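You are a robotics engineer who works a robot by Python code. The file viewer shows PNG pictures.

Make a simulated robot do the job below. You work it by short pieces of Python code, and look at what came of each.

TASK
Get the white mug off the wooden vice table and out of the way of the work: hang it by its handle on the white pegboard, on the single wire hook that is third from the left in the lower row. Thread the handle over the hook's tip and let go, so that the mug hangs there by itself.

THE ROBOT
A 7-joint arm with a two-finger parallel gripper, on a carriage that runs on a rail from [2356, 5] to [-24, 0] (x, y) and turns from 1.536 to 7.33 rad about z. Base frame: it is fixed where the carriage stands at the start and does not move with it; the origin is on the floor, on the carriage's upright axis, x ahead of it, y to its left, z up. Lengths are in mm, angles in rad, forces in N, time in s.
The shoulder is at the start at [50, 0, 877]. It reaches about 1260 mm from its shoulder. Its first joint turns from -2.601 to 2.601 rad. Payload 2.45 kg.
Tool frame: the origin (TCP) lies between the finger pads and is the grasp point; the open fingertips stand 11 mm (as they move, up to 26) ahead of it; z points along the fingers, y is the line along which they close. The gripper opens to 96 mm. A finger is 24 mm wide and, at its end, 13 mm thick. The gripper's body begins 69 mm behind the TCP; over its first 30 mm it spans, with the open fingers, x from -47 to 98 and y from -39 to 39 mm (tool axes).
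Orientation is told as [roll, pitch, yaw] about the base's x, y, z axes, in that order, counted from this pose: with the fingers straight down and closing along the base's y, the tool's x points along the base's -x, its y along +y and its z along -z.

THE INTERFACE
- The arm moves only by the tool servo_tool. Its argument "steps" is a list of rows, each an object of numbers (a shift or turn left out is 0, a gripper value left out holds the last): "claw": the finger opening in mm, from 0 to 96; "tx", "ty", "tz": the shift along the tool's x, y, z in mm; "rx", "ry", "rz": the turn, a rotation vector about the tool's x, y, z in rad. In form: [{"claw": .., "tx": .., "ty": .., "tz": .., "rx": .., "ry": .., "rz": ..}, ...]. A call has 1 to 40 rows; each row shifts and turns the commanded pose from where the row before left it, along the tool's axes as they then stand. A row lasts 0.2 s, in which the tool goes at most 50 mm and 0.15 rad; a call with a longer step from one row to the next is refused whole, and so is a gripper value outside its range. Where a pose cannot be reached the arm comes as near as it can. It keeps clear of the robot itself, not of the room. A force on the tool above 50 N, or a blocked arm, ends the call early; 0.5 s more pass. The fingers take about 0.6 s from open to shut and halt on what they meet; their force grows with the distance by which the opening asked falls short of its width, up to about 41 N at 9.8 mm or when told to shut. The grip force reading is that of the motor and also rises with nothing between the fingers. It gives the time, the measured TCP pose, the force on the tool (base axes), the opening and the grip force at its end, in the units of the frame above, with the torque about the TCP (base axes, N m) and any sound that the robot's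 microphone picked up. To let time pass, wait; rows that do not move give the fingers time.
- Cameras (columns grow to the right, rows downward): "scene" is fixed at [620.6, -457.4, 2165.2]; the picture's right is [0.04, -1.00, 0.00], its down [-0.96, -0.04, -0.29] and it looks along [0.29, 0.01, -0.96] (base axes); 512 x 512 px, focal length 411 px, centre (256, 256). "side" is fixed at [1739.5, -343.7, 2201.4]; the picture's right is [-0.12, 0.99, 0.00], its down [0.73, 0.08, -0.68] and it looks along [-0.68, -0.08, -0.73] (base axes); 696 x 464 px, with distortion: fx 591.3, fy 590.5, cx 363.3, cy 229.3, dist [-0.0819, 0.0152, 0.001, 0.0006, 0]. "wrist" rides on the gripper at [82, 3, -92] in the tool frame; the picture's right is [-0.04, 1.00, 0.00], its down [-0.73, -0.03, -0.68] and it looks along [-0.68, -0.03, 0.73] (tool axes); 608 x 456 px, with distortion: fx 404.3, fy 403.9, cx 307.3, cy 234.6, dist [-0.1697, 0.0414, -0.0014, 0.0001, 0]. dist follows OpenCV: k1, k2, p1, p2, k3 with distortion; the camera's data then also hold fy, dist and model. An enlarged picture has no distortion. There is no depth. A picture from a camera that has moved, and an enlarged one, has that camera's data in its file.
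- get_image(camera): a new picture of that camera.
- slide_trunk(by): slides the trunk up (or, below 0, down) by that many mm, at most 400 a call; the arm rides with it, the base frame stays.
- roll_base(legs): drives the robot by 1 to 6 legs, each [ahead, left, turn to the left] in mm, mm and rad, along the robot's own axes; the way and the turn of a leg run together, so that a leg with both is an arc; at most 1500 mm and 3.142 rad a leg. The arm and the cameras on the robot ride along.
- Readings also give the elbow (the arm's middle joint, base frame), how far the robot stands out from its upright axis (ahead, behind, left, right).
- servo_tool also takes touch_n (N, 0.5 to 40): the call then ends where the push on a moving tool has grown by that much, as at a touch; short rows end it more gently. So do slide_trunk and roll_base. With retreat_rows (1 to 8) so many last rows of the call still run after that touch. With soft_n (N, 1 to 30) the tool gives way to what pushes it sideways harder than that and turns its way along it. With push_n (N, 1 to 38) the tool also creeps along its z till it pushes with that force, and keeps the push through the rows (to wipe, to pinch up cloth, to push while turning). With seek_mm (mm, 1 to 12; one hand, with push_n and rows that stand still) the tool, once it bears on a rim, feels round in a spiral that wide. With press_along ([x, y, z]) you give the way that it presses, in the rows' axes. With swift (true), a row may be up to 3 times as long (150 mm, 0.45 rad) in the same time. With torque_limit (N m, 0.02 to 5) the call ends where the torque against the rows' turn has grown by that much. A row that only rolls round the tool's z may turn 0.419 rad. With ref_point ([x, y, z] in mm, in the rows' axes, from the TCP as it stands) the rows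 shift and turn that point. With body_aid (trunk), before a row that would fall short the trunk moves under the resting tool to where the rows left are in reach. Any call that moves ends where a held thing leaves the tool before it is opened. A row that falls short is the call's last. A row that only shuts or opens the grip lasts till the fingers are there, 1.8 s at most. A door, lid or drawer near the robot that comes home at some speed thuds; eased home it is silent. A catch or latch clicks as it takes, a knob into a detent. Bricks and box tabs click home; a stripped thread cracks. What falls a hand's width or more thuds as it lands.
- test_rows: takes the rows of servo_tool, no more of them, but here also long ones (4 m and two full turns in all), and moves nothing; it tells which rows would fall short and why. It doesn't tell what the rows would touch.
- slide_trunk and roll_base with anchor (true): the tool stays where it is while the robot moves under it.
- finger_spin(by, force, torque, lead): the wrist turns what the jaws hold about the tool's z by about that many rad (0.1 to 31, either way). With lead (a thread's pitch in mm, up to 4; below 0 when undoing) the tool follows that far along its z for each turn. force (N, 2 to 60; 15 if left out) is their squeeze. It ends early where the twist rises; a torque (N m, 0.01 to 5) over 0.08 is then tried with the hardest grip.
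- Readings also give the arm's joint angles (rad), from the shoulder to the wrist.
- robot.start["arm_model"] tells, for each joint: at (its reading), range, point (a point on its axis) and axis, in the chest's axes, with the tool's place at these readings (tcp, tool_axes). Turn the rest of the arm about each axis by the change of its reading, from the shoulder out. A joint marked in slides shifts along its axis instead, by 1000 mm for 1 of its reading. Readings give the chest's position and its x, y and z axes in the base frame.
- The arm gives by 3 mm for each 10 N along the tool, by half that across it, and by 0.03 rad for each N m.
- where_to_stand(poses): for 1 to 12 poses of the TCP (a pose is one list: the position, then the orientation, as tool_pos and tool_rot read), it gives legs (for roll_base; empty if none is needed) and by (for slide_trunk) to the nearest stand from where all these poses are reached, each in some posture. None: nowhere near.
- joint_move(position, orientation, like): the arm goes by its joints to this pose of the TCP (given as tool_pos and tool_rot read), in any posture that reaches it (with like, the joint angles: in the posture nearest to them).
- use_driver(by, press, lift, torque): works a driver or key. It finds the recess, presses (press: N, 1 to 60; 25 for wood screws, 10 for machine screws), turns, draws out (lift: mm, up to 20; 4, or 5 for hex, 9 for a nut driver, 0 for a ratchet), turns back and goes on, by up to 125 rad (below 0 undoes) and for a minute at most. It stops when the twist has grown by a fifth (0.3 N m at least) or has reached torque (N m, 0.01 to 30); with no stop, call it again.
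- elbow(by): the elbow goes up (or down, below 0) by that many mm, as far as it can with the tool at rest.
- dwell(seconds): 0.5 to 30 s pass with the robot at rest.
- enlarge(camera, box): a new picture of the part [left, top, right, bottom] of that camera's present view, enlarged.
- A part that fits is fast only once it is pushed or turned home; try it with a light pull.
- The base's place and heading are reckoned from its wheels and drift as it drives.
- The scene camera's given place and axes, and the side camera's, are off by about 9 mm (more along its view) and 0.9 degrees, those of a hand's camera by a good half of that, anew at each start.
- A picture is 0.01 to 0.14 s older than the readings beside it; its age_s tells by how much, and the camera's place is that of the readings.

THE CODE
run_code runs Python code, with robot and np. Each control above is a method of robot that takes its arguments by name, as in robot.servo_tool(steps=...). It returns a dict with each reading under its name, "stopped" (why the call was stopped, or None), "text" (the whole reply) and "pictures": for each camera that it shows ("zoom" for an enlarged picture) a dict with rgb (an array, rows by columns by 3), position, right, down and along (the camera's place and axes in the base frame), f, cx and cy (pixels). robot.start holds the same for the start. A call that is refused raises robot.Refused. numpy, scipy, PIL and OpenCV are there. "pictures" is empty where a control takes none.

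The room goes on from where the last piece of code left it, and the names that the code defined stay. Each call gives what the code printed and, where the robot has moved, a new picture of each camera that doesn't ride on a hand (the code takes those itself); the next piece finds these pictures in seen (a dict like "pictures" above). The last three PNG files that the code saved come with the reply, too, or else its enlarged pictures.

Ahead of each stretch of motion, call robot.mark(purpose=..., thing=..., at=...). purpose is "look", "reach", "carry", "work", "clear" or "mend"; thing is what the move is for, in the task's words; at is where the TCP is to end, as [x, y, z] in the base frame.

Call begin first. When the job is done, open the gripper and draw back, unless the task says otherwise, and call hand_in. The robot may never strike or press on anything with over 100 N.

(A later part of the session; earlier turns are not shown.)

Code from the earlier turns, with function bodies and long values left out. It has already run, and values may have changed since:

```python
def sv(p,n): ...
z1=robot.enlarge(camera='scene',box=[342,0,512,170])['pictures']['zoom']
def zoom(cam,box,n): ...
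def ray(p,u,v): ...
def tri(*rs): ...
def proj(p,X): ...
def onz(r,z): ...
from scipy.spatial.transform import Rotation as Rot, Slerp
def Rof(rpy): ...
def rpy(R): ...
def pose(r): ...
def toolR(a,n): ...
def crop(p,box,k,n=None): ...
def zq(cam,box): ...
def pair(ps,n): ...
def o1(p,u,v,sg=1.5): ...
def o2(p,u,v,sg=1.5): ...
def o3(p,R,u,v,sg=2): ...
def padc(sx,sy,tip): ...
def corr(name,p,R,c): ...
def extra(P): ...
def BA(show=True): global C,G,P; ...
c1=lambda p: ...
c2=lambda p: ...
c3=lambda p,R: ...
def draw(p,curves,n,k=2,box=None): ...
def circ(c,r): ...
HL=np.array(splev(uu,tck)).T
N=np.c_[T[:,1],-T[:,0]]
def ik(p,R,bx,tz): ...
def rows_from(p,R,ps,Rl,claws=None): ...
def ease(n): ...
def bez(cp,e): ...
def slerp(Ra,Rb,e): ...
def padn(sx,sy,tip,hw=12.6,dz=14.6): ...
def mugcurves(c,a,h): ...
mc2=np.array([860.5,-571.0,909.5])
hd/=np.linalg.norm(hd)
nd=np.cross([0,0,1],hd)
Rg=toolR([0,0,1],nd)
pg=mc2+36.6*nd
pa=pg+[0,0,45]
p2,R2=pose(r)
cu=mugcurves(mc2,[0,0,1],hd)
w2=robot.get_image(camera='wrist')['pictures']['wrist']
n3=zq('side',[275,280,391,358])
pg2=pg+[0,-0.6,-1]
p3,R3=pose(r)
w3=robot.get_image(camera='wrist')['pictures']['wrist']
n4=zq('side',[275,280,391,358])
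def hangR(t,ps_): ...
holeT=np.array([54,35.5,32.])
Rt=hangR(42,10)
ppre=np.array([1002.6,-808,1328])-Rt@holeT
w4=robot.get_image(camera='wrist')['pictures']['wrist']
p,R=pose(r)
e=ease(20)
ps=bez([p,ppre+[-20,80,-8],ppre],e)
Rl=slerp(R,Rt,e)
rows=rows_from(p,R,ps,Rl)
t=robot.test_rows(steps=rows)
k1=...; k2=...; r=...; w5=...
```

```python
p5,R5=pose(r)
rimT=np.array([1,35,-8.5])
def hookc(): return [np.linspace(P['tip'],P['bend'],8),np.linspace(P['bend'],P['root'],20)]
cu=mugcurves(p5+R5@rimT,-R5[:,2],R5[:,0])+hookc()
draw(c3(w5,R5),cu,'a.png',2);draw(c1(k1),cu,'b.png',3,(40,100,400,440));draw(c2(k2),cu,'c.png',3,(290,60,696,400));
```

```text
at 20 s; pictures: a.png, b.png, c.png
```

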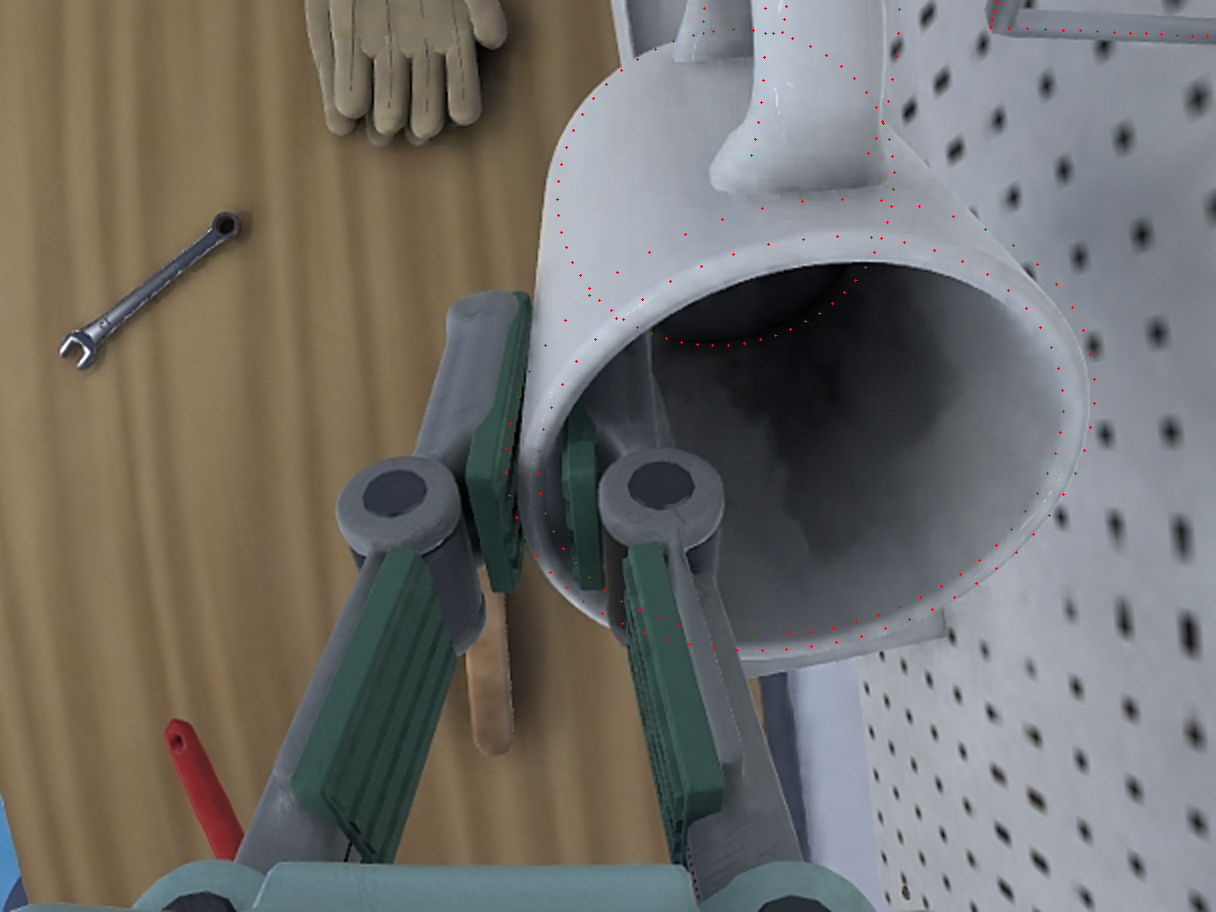

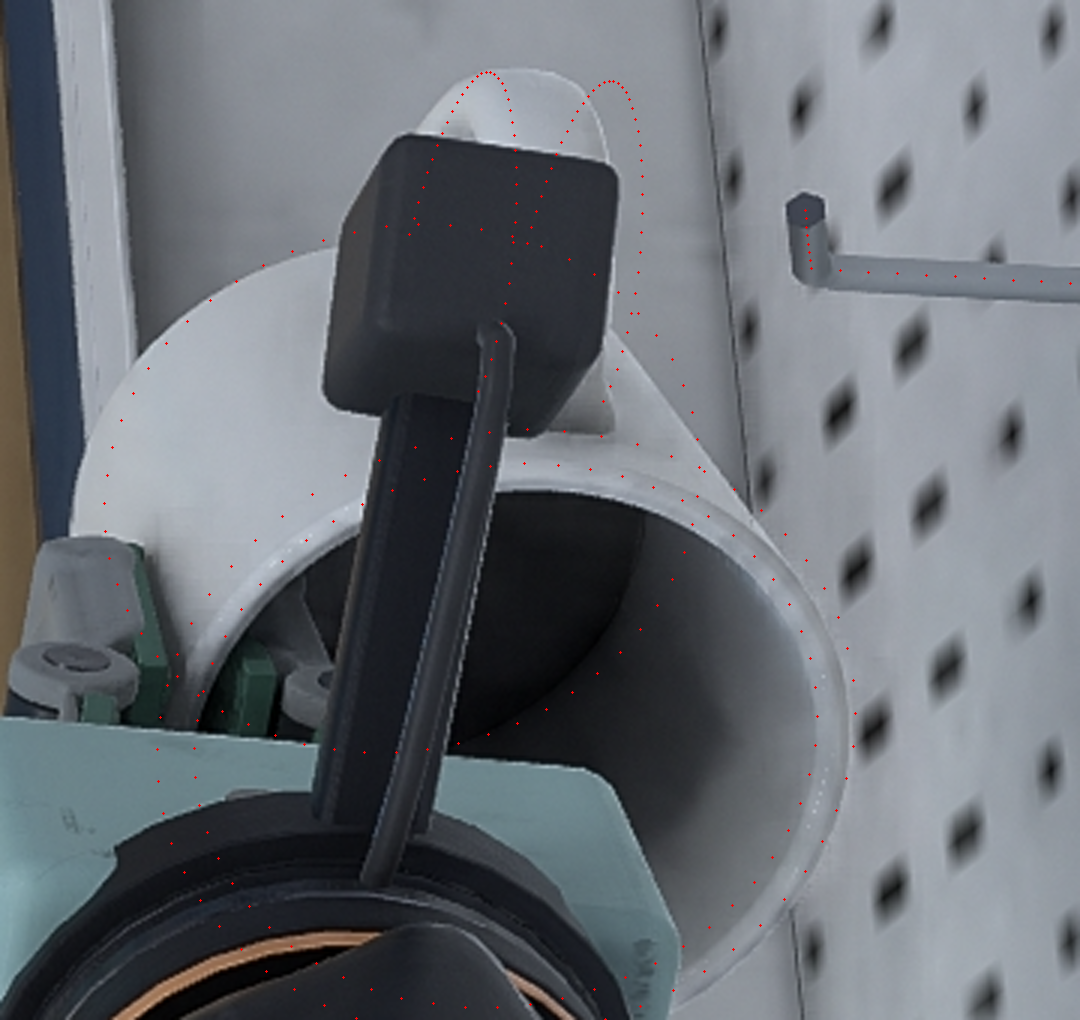

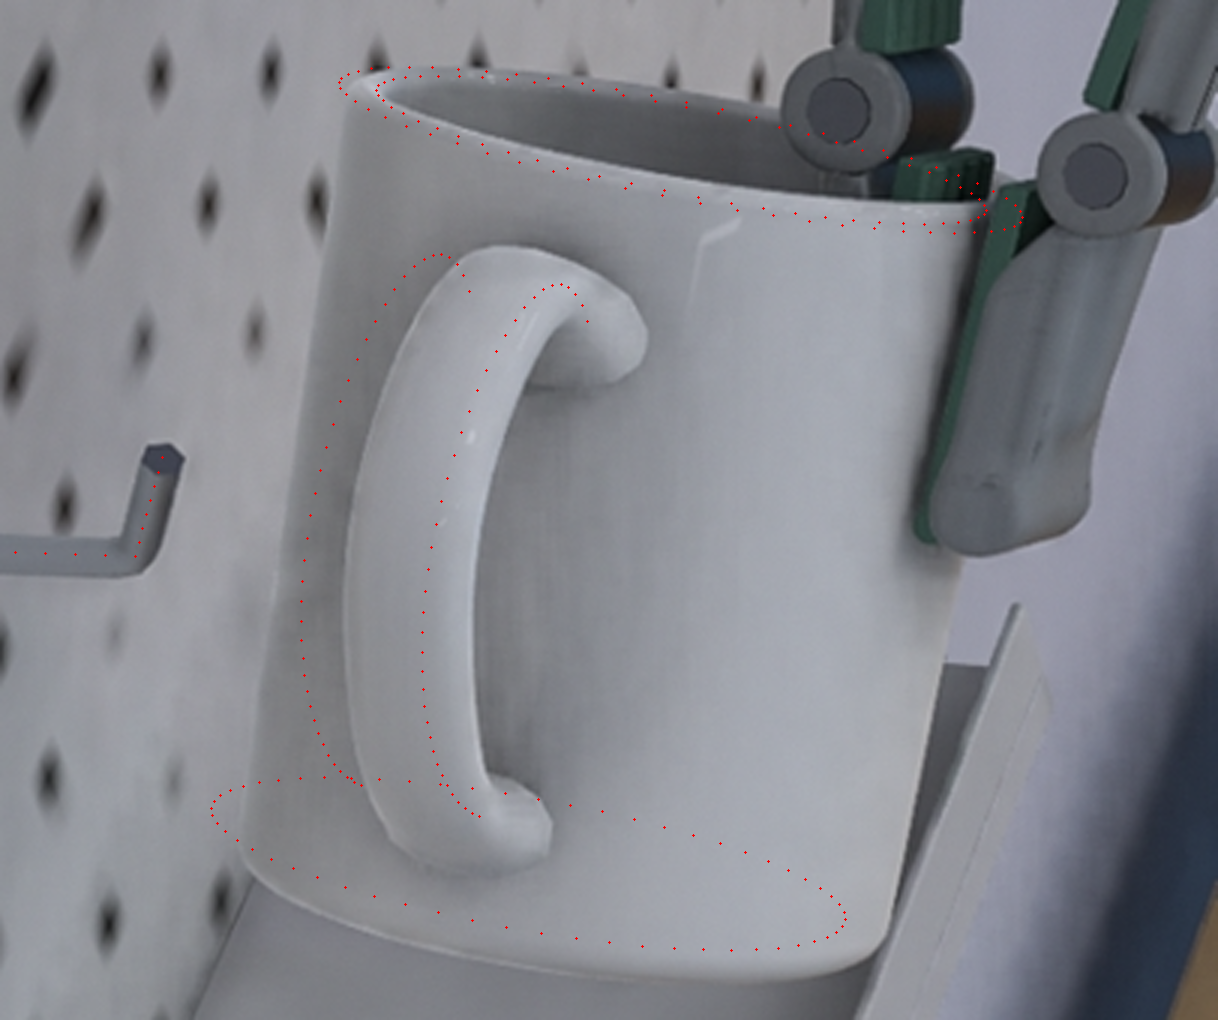

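```python
rimT=np.array([-0.3,35.6,-8.3])
Mm=Rot.from_rotvec([np.radians(3.2),0,np.radians(-2.2)]).as_matrix()   # mug in tool
hT,aT=Mm@[1,0,0],Mm@[0,0,-1];nT=np.cross(aT,hT)
def mugc(p,R): return mugcurves(p+R@rimT,R@aT,R@hT)
cu=mugc(p5,R5)+hookc()
draw(c1(k1),cu,'b.png',2,(40,100,400,440));draw(c2(k2),cu,'c.png',2,(290,60,696,400));
ph=np.linspace(0,2*np.pi,24,endpoint=False)
fl=1+0.5*np.clip((48-HL[:,0])/8,0,1)
HS=np.concatenate([ (HL[:,0]+4.2*fl*N[:,0]*np.cos(q))[:,None]*hT+(HL[:,1]+1+4.2*fl*N[:,1]*np.cos(q))[:,None]*aT+(7.5*fl*np.sin(q))[:,None]*nT for q in ph])+rimT
t2=np.linspace(0,2*np.pi,120,endpoint=False)
BS=np.concatenate([rimT+d*aT+(39.8+d*0.02)*(np.cos(t2)[:,None]*hT+np.sin(t2)[:,None]*nT) for d in np.arange(0,-91,-2.)])
from scipy.spatial import cKDTree
KT=cKDTree(np.r_[HS,BS]);HK=np.r_[np.linspace(P['tip'],P['bend'],20),np.linspace(P['bend'],P['root'],70),np.linspace(P['root'],P['root']+[0,-4,20],20)]
holeT=rimT+53*hT-41*aT
def clr(hc,R): 
    p=hc-R@holeT;return KT.query((HK-p)@R)[0].min()-2.4, (BS@R.T+p)[:,1].min()
print('now',p5+R5@holeT)
for y in range(-825,-870,-5):
    best=max((clr(np.array([x,y,z]),R5)[0],x,z) for x in range(994,1012,1) for z in range(1305,1342,1))
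    print(y,np.round(best,1),np.round(clr(np.array([1002.6,y,1326]),R5),1))
```

```text
now [1003.10182868 -804.46255953 1326.48995335]
-825 [  10.1 1001.  1327. ] [   9.7 -870.3]
-830 [   7.9 1001.  1328. ] [   7.8 -875.3]
-835 [   6.2 1002.  1327. ] [   6.  -880.3]
-840 [   5.6  999.  1331. ] [   5.1 -885.3]
-845 [   6. 1000. 1329.] [   5.6 -890.3]
-850 [   6.7  997.  1331. ] [   5.8 -895.3]
-855 [   8.3  998.  1327. ] [   5.5 -900.3]
-860 [  10.4 1001.  1320. ] [   5.3 -905.3]
-865 [  11.3 1004.  1315. ] [   5.1 -910.3]
at 20 s; pictures: b.png, c.png
```

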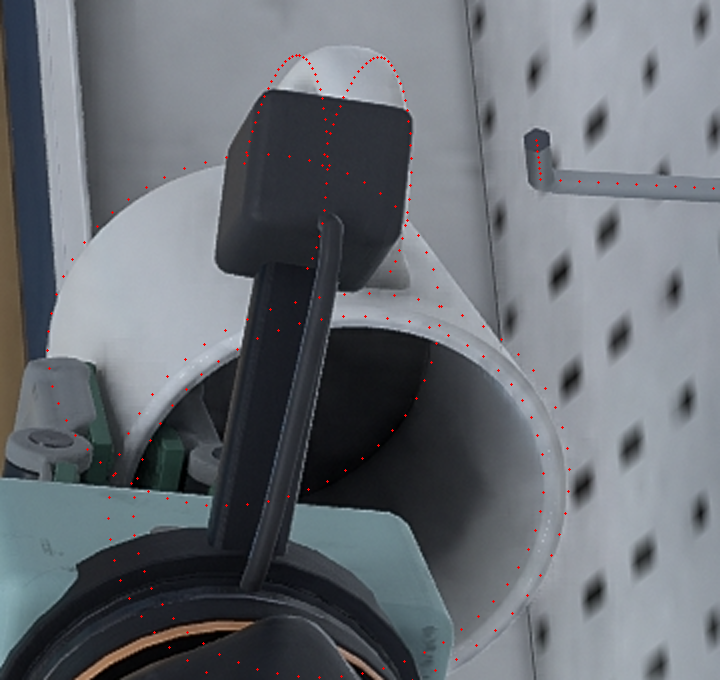

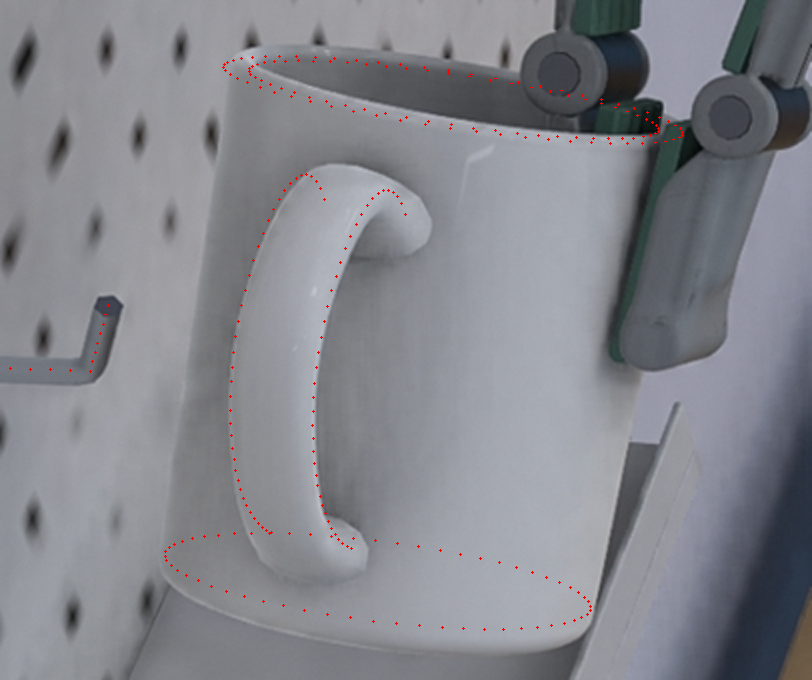

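```python
hs=np.array([[1002.7,-811,1327],[1002,-822,1328],[1001.6,-833,1328.3],[1001.3,-843,1328.3],[1001,-851,1326.5],[1001,-858,1323],[1002,-862,1319]],float)
ps=hs-R5@holeT
robot.mark(purpose='carry',thing="white mug's handle over the hook's tip",at=ps[-1].tolist())
r=robot.servo_tool(steps=rows_from(p5,R5,ps,[R5]*len(ps)),touch_n=5);print(r['text'],ps[-1])
p6,R6=pose(r);cu=mugc(p6,R6)+hookc()
w6=robot.get_image(camera='wrist')['pictures']['wrist'];draw(c3(w6,R6),cu,'a.png',2)
k3=zq('scene',[400,180,486,266]);k4=zq('side',[100,207,216,285])
draw(c1(k3),cu,'b.png',2);draw(c2(k4),cu,'c.png',2);
```

```text
clock: 22.7
tool_pos: [944.4, -825.7, 1305.9]
tool_rot: [0.17, 0.735, -3.14]
contact_force: [-0.3, -0.4, -3.1]
ft_torque: [0.11, 0.11, 0.03]
grip_width: 6.3
grasp_force: 40.4
joint angles: [1.007, 1.852, 0.255, 0.255, 0.51, -1.293, 2.199]
elbow: [748.1, -709.0, 1438.1]
joints allow a turn about the tool's z of: [0.698, -5.061]
trunk travel left (down, up): [-697.0, 13.0]
robot x, y, heading: [253.2, -2.4, -0.004]
stands out: [2313.0, 487.0, 273.0, 853.0]
chest position: [252.8, 0.7, 1194.2]
chest axes: [[1.0, -0.0015, -0.0002], [0.0015, 1.0, 0.0003], [0.0002, -0.0003, 1.0]] [ 944.99817132 -825.63744047 1303.61004665]
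at 23 s; pictures: scene, side, a.png, b.png, c.png
```

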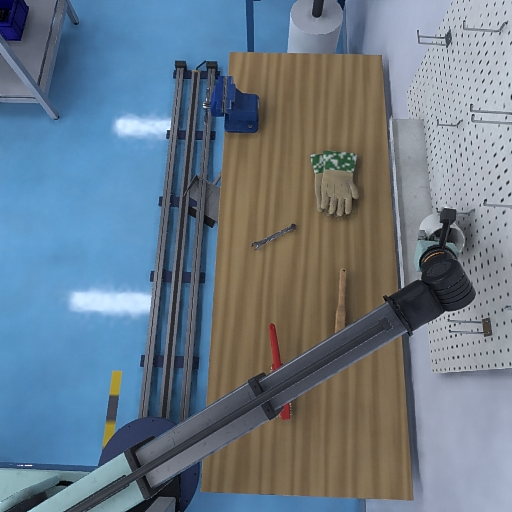

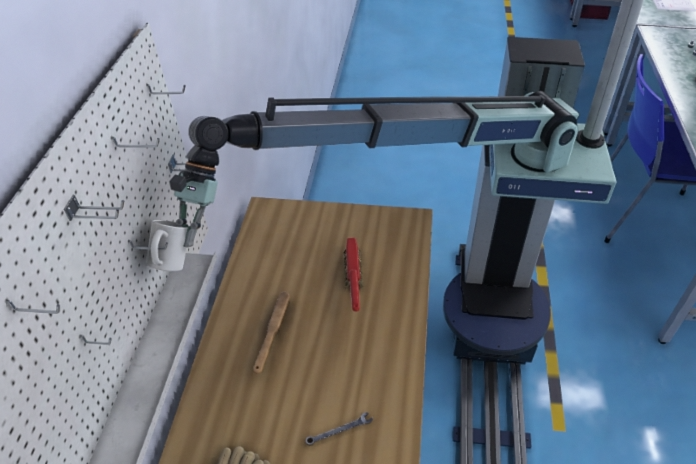

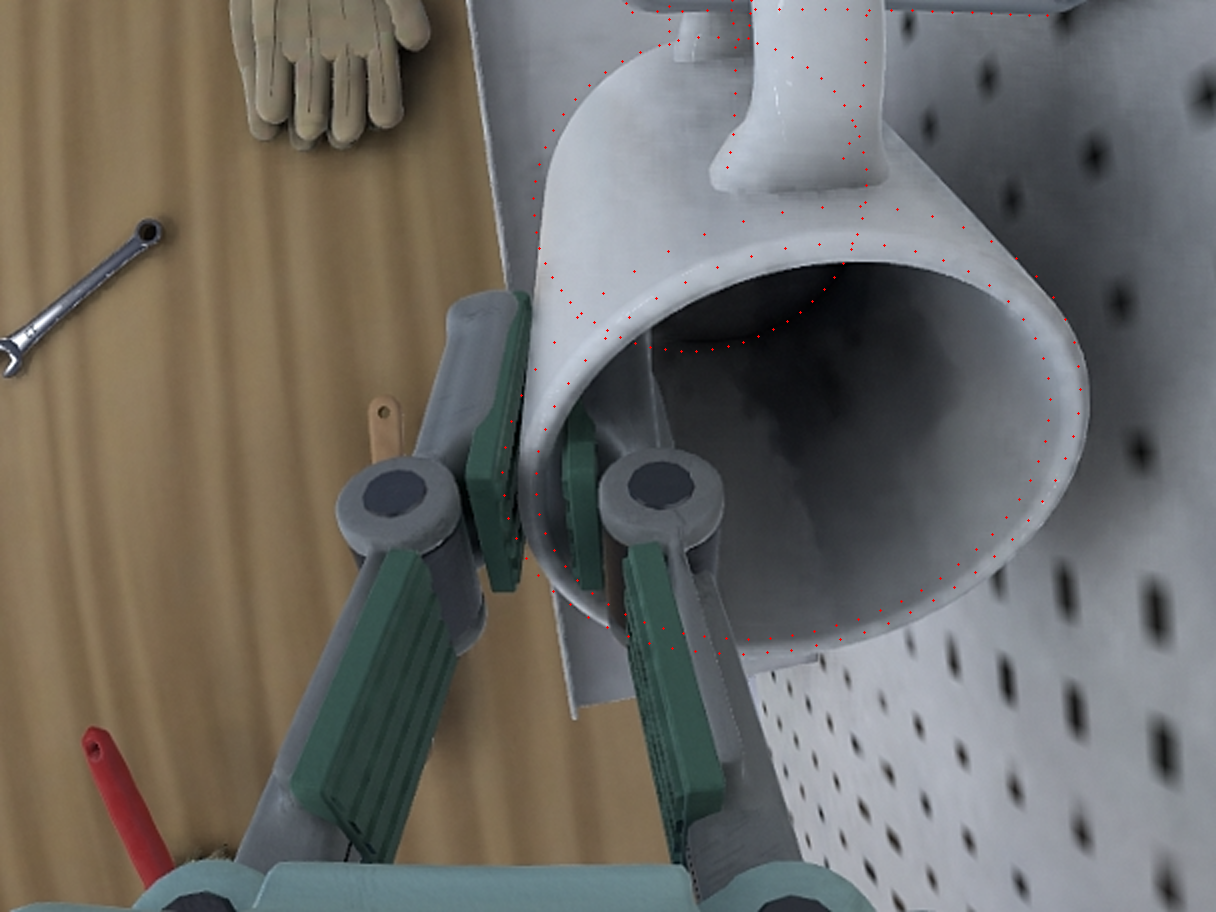

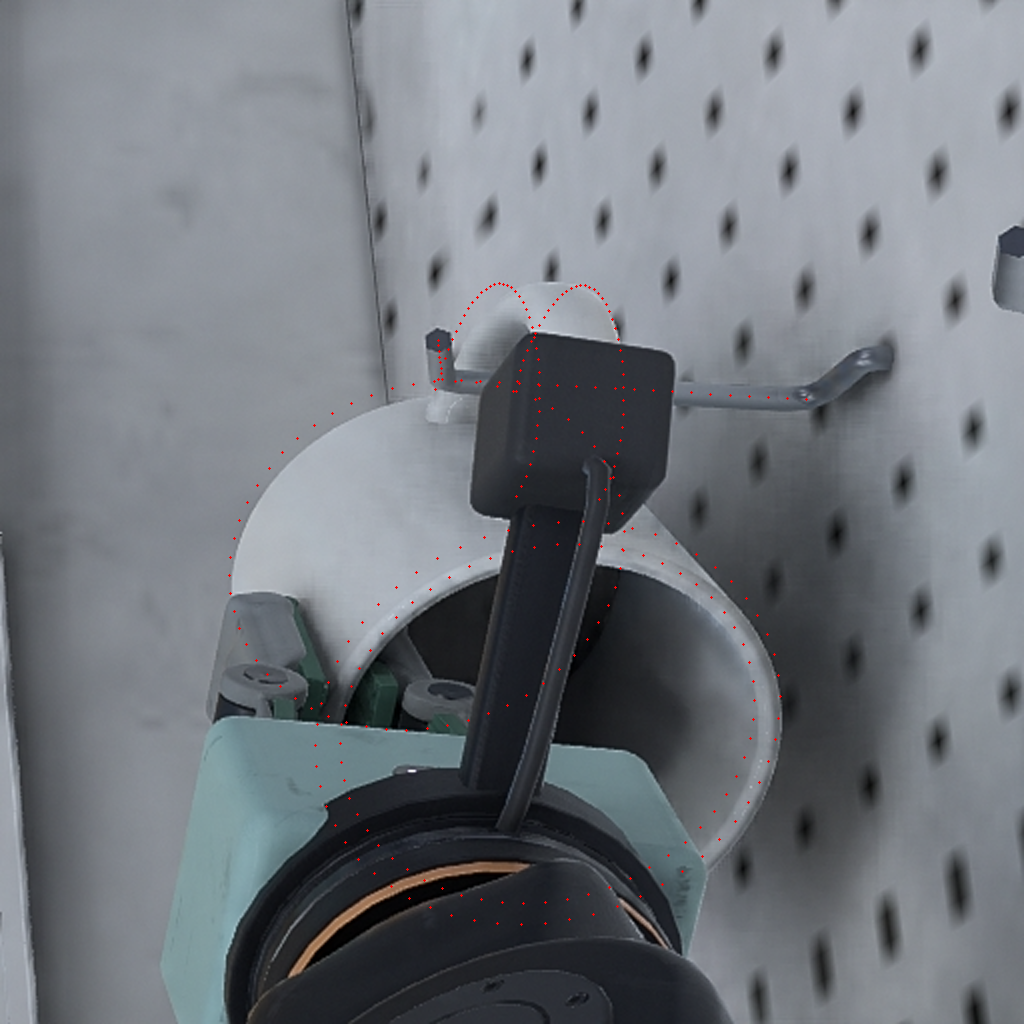

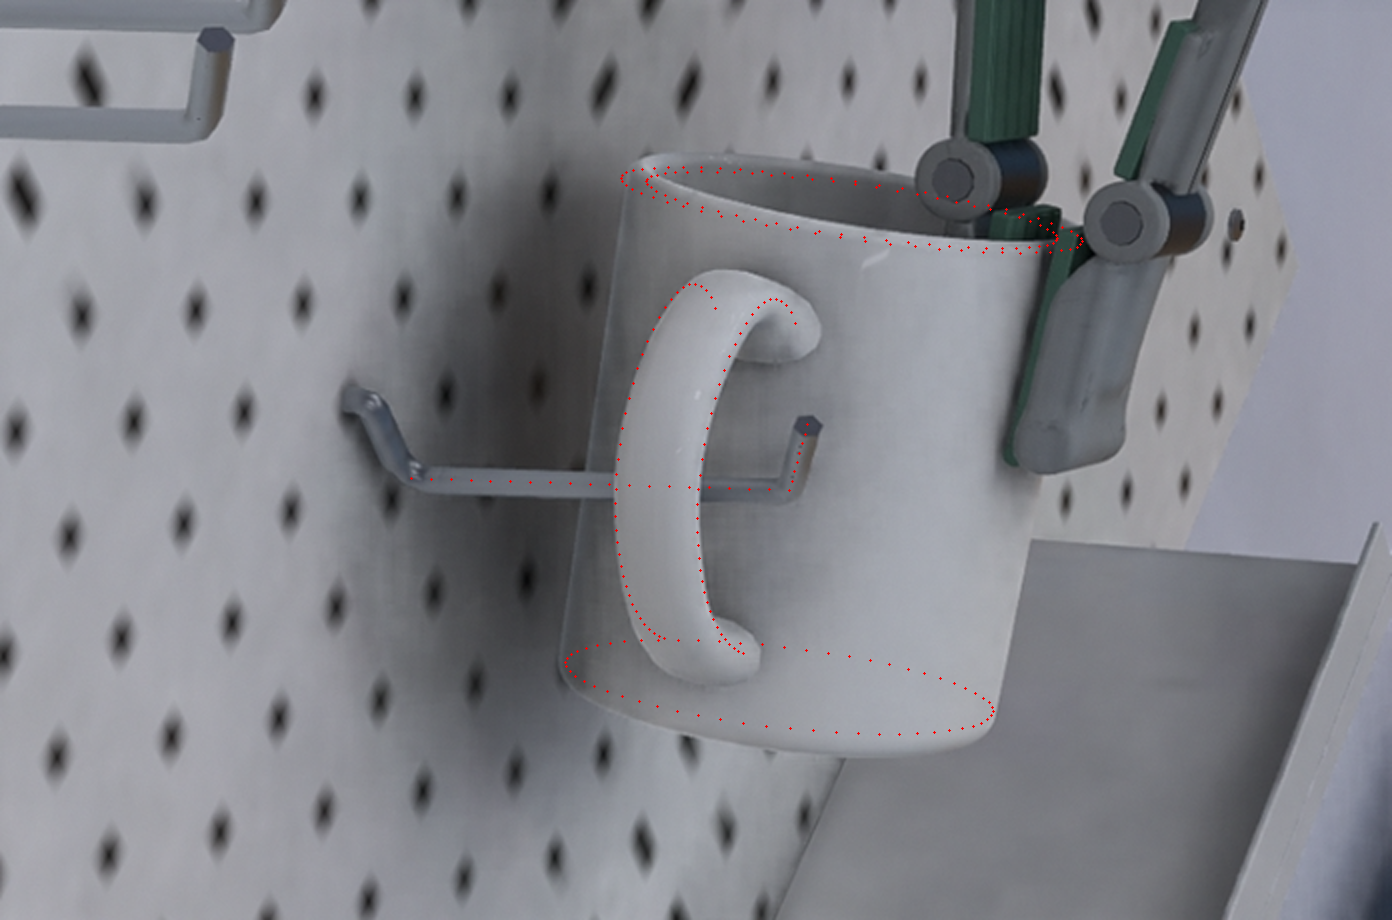

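```python
wire=np.array([1002.7,-861,1316.5]);seatT=rimT+61*hT-24*aT
print('wire in mug',[(R6.T@(wire-p6)-rimT)@v for v in (hT,aT,nT)])
def segd(X,a,b):
    t=np.clip((X-a)@(b-a)/((b-a)@(b-a)),0,1);return np.linalg.norm(X-a-t*(b-a))
for t in (50,54,58,62):
    R=hangR(t,10);p=wire-R@seatT;wc=p-216.6*R[:,2]
    print(t,p.round(1),wc.round(),[round(segd(P[k],p,wc-50*R[:,2])) for k in('d1','d2','u4')],(R.T@(P['d1']-p)).round(),np.round(clr(p+R@holeT,R),1),ik(p,R,252,1194))
```

```text
wire in mug [np.float64(50.75964079561704), np.float64(-45.24234504522374), np.float64(1.5259654556190339)]
50 [ 956.2 -826.9 1276.4] [ 793. -789. 1413.] [91, 106, 111] [ -80.   44. -184.] [  -0.3 -908.9] [  1.01   1.8  954.97   0.64  -1.17   2.15]
54 [ 959.1 -826.9 1273.2] [ 787. -789. 1399.] [80, 93, 126] [ -66.   46. -193.] [  -0.3 -908.9] [  1.02   1.79 948.45   0.71  -1.13   2.12]
58 [ 962.2 -826.9 1270.3] [ 781. -789. 1383.] [69, 81, 142] [ -51.   47. -201.] [  -0.3 -908.9] [  1.02   1.77 942.62   0.78  -1.09   2.09]
62 [ 965.6 -826.9 1267.6] [ 777. -789. 1368.] [60, 70, 160] [ -35.   49. -209.] [  -0.3 -908.9] [  1.03   1.76 937.51   0.86  -1.05   2.05]
at 23 s; pictures: none, as the robot has not moved
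```

```python
Rf=hangR(56,10);pf=wire-Rf@seatT
robot.mark(purpose='carry',thing='white mug down onto the hook',at=pf.tolist())
e=ease(7);Rl=slerp(R6,Rf,e);w_0=R6.T@(wire-p6);w_1=seatT+Rf.T@[0,0,-3.5]
ps=[wire-R_@(w_0+(w_1-w_0)*k) for R_,k in zip(Rl,np.arange(1,8)/7)]+[pf+[0,0,1.5],pf+[0,0,-0.5],pf+[0,0,-2]]
r=robot.servo_tool(steps=rows_from(p6,R6,ps,Rl+[Rf]*3),touch_n=2.5);print(r['text'],r['stopped'],pf)
p7,R7=pose(r)
w7=robot.get_image(camera='wrist')['pictures']['wrist'];draw(w7,[],'a.png',2)
k5=zq('scene',[400,180,486,266]);k6=zq('side',[100,212,216,290]);pair([k5,k6],'b.png')
```

```text
clock: 25.0
tool_pos: [961.7, -825.6, 1276.8]
tool_rot: [0.174, 0.975, 3.14]
contact_force: [-0.3, 1.2, -1.3]
ft_torque: [0.08, 0.08, 0.03]
grip_width: 6.3
grasp_force: 41.2
joint angles: [1.021, 1.785, 0.243, 0.243, 0.74, -1.112, 2.114]
elbow: [735.1, -706.1, 1374.3]
joints allow a turn about the tool's z of: [0.873, -5.061]
trunk travel left (down, up): [-699.0, 11.0]
robot x, y, heading: [253.2, -2.4, -0.004]
stands out: [2313.0, 487.0, 274.0, 851.0]
chest position: [252.9, 0.9, 1194.1]
chest axes: [[1.0, -0.0014, -0.0002], [0.0014, 1.0, 0.0001], [0.0002, -0.0001, 1.0]]
stopped in row 9: the force on the tool changed by as much as was asked; the commanded pose now lies on the row's line, as far along as the tool got stopped in row 9: the force on the tool changed by as much as was asked; the commanded pose now lies on the row's line, as far along as the tool got [ 960.65754795 -826.85633964 1271.72581152]
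at 25 s; pictures: scene, side, a.png, b.png
```

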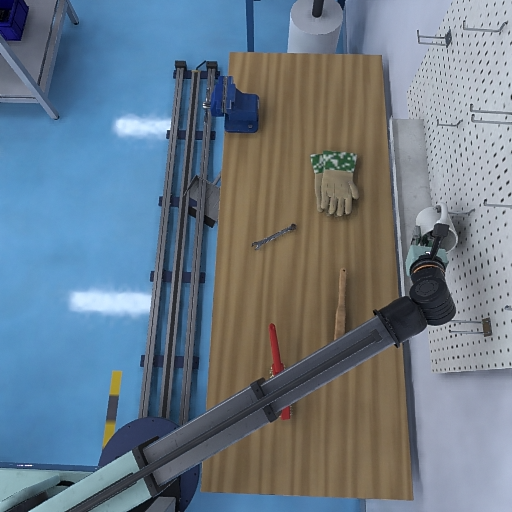

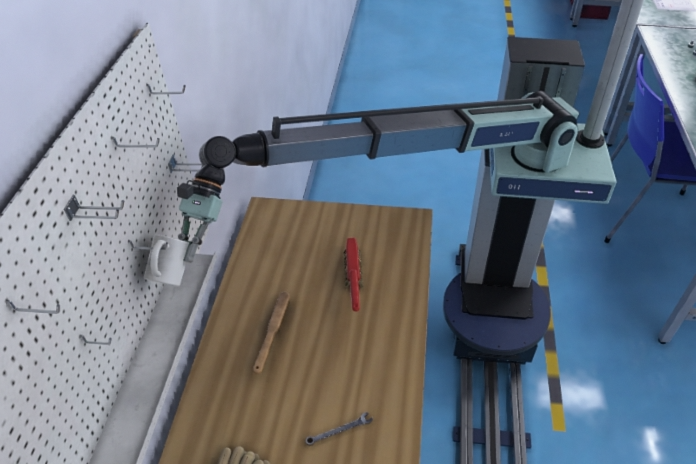

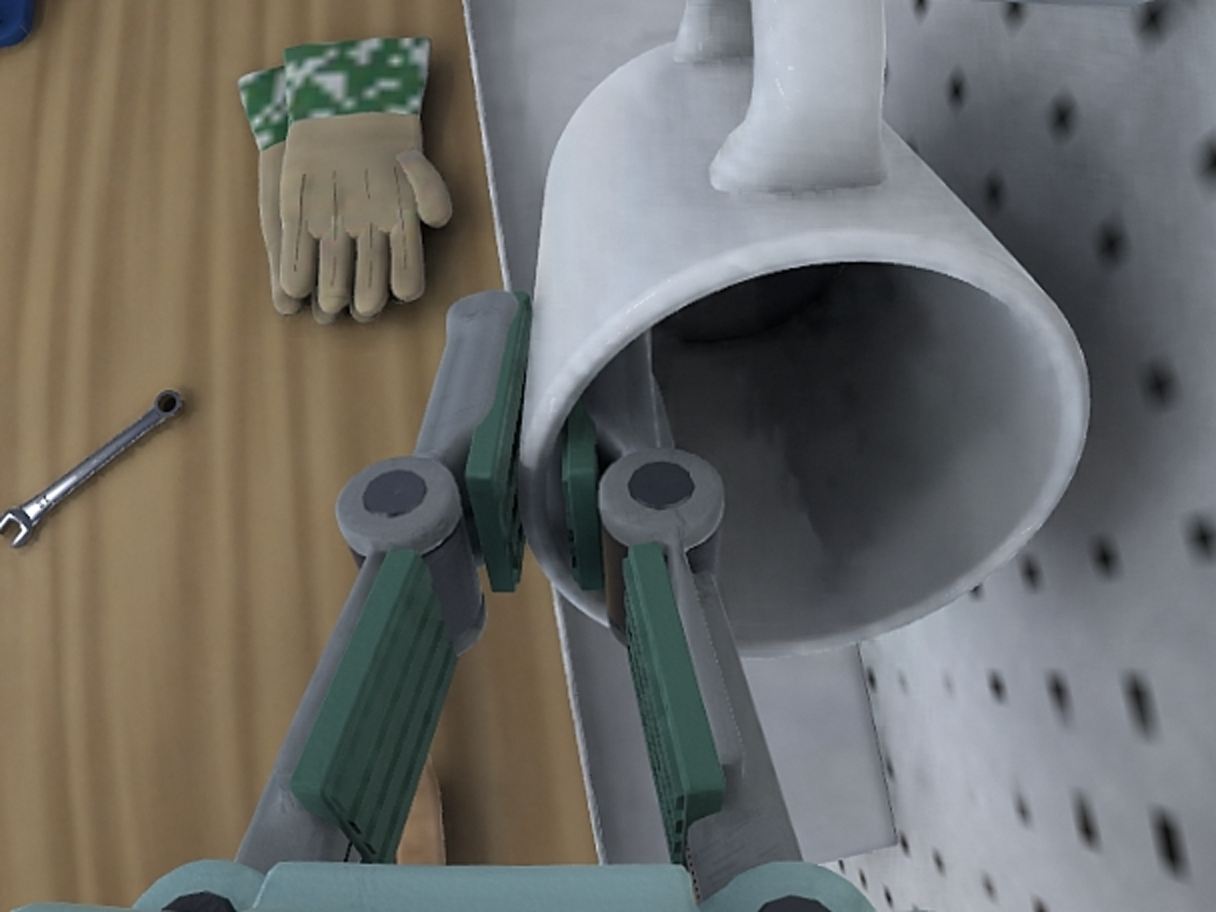

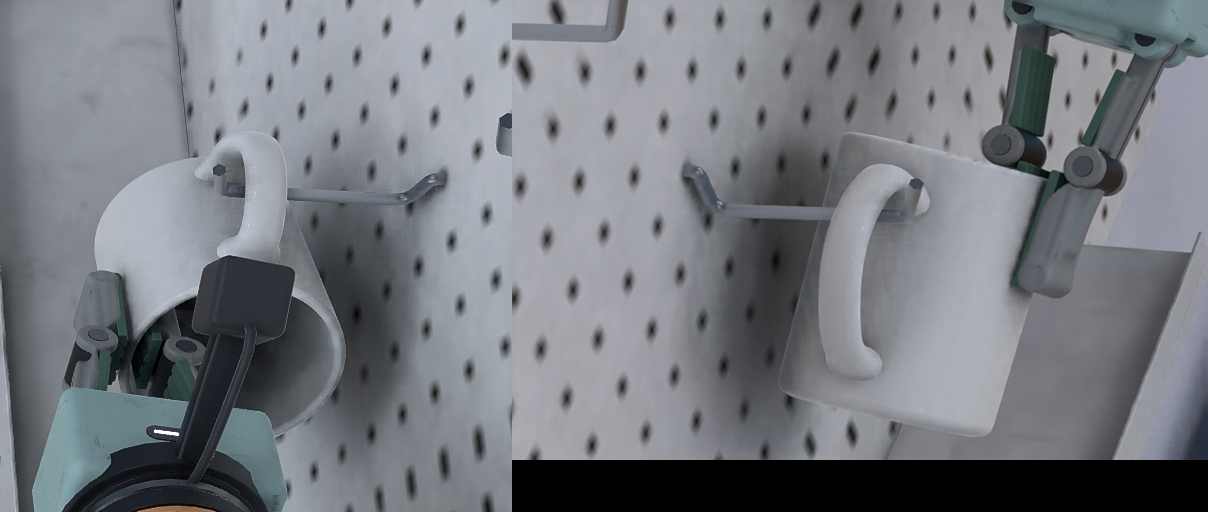

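```python
d=robot.dwell(seconds=0.5);print(d['text'])
pend=p7-R7[:,2]*95+[0,150,20]
robot.mark(purpose='clear',thing='white mug on the hook',at=pend.tolist())
r=robot.servo_tool(steps=[{'claw':44},{},{},{}]);print(r['text'])
w8=robot.get_image(camera='wrist')['pictures']['wrist'];draw(w8,[],'a.png',2)
k5=zq('scene',[400,180,486,266]);k6=zq('side',[100,212,216,290]);pair([k5,k6],'b.png')
```

```text
clock: 25.6
tool_pos: [961.5, -825.8, 1276.8]
tool_rot: [0.174, 0.975, 3.14]
contact_force: [0.0, 0.6, -2.6]
mean force: [0.21, 0.28, -2.31]
ft_torque: [0.09, 0.1, 0.02]
grip_width: 6.3
grasp_force: 40.0
joint angles: [1.021, 1.785, 0.243, 0.243, 0.74, -1.112, 2.114]
elbow: [735.1, -706.1, 1374.3]
trunk travel left (down, up): [-699.0, 11.0]
robot x, y, heading: [253.2, -2.4, -0.004]
stands out: [2313.0, 487.0, 274.0, 851.0]
chest position: [252.9, 0.9, 1194.2]
chest axes: [[1.0, -0.0015, -0.0002], [0.0015, 1.0, 0.0002], [0.0002, -0.0002, 1.0]]
clock: 27.6
tool_pos: [962.3, -825.2, 1276.4]
tool_rot: [0.174, 0.975, 3.14]
contact_force: [-0.1, -0.2, 0.6]
mean force: [0.16, 0.11, -0.39]
ft_torque: [0.03, -0.02, 0.02]
grip_width: 44.1
grasp_force: 0.1
joint angles: [1.019, 1.785, 0.243, 0.243, 0.738, -1.112, 2.115]
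elbow: [733.0, -704.3, 1374.7]
joints allow a turn about the tool's z of: [0.873, -5.061]
trunk travel left (down, up): [-699.0, 11.0]
robot x, y, heading: [253.2, -2.4, -0.004]
stands out: [2313.0, 487.0, 274.0, 864.0]
chest position: [252.7, 1.1, 1194.2]
chest axes: [[1.0, -0.0015, 0.0], [0.0015, 1.0, 0.0], [0.0, 0.0, 1.0]]
at 29 s; pictures: scene, side, a.png, b.png
```

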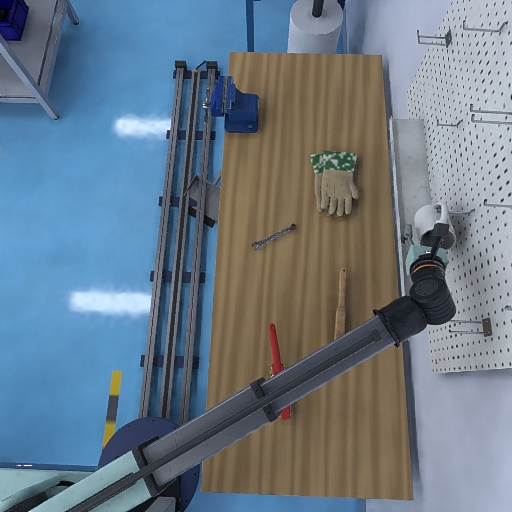

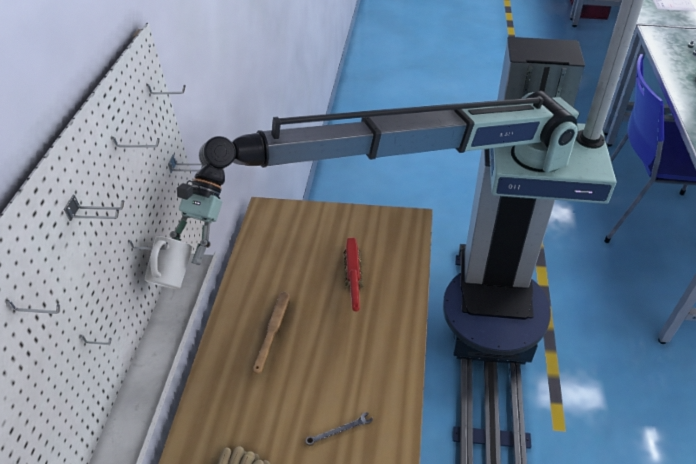

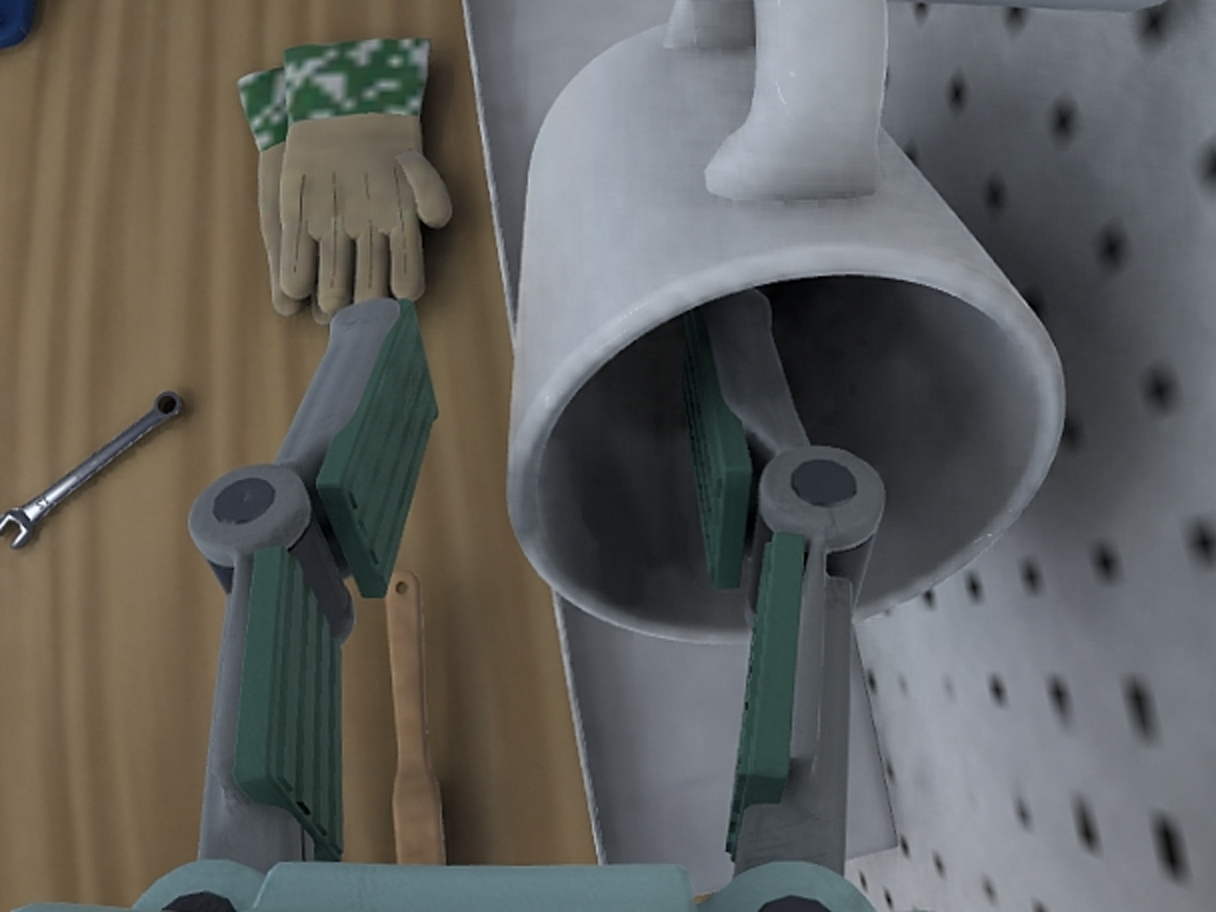

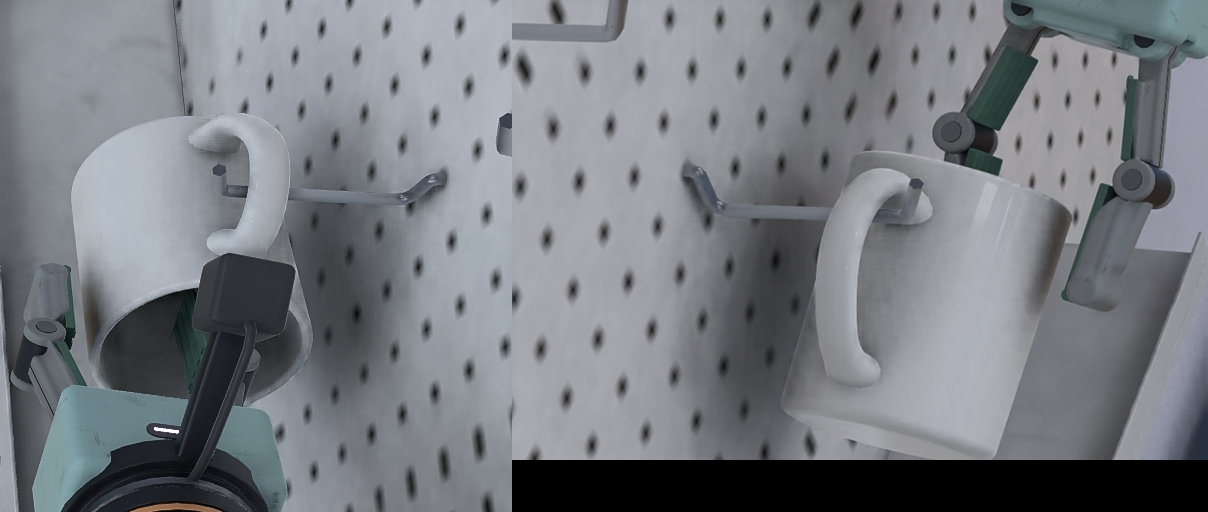

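```python
p,R=pose(r);a=-R[:,2];e=ease(13)
ps=bez([p,p+45*a,p+70*a,p+95*a+[0,10,0],pend],e)
print([((q-p)@R).round().tolist() for q in ps])
r=robot.servo_tool(steps=rows_from(p,R,ps,[R]*13,[None]*9+[96]+[None]*3));print(r['text'])
f1=zq('scene',[400,180,486,266]);f2=zq('side',[100,212,216,290]);pair([f1,f2],'a.png')
d=robot.dwell(seconds=3)
f3=zq('scene',[400,180,486,266]);f4=zq('side',[100,212,216,290]);pair([f3,f4],'b.png');print(d['text'])
```

```text
[[0.0, -0.0, -3.0], [0.0, -0.0, -11.0], [0.0, -0.0, -22.0], [0.0, -1.0, -35.0], [0.0, -3.0, -49.0], [1.0, -7.0, -63.0], [2.0, -17.0, -77.0], [3.0, -33.0, -90.0], [6.0, -56.0, -103.0], [9.0, -85.0, -114.0], [13.0, -114.0, -124.0], [15.0, -136.0, -130.0], [16.0, -145.0, -133.0]]
clock: 34.2
tool_pos: [881.9, -658.4, 1347.7]
tool_rot: [0.176, 0.976, 3.138]
contact_force: [0.2, -0.2, 0.3]
ft_torque: [-0.01, 0.0, -0.01]
grip_width: 96.0
grasp_force: 0.1
joint angles: [0.991, 1.923, 0.164, 0.164, 0.679, -1.196, 2.238]
elbow: [654.2, -540.9, 1431.1]
joints allow a turn about the tool's z of: [0.698, -5.236]
trunk travel left (down, up): [-699.0, 11.0]
robot x, y, heading: [253.2, -2.3, -0.004]
stands out: [2313.0, 487.0, 274.0, 720.0]
chest position: [252.7, 1.1, 1194.2]
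chest axes: [[1.0, -0.0015, 0.0], [0.0015, 1.0, -0.0001], [0.0, 0.0001, 1.0]]
clock: 37.2
tool_pos: [881.8, -658.7, 1347.7]
tool_rot: [0.174, 0.976, 3.138]
contact_force: [0.7, 0.9, 0.8]
mean force: [-0.05, -0.03, 0.07]
ft_torque: [-0.04, -0.05, -0.01]
grip_width: 96.0
grasp_force: 0.1
joint angles: [0.993, 1.923, 0.164, 0.164, 0.681, -1.196, 2.236]
elbow: [655.4, -541.4, 1433.2]
trunk travel left (down, up): [-699.0, 11.0]
robot x, y, heading: [253.2, -2.4, -0.004]
stands out: [2313.0, 487.0, 274.0, 721.0]
chest position: [252.7, 1.0, 1194.2]
chest axes: [[1.0, -0.0015, 0.0], [0.0015, 1.0, 0.0], [0.0, 0.0, 1.0]]
at 37 s; pictures: scene, side, a.png, b.png
```

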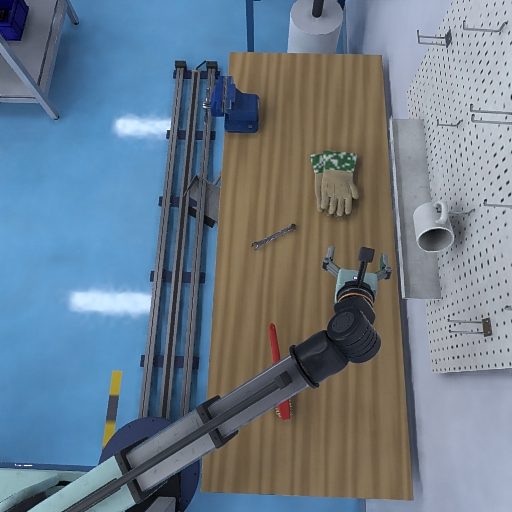

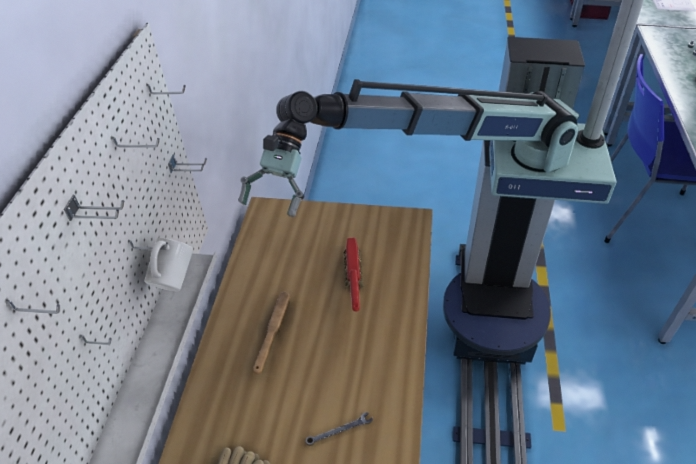

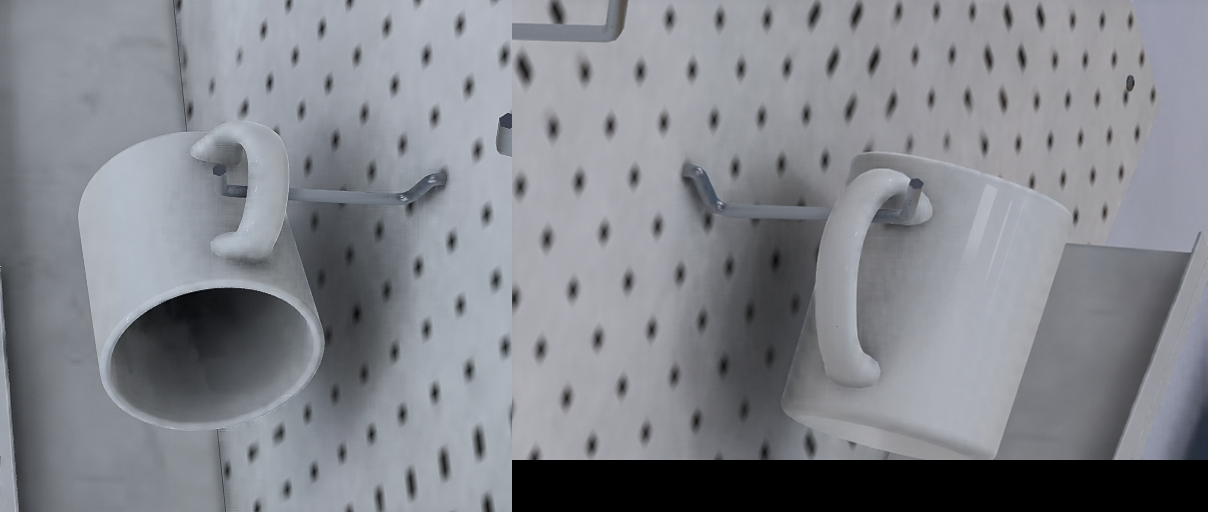

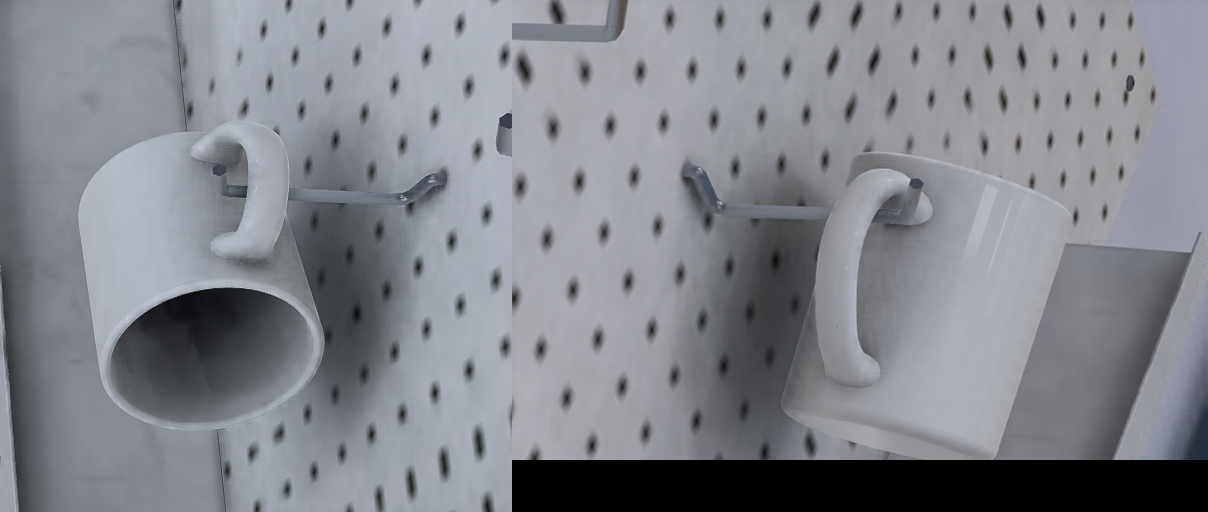

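```python
for n,q in [('double left',(229,93)),('short single',(288,361))]: print(n,onz(ray(c1(z1),*q),1335).round())
o,dv=ray(c1(z1),194,277);print('board left end',(o+dv*(-922-o[1])/dv[1]).round());print(P['tip'].round(),P['d1'].round())
```

```text
double left [1492. -838. 1335.]
short single [1230. -862. 1335.]
board left end [1568. -922. 1015.]
[1003. -839. 1335.] [ 760. -838. 1337.]
at 37 s; pictures: none, as the robot has not moved
```

Request:
hand_in()

```text
Handed in.
```

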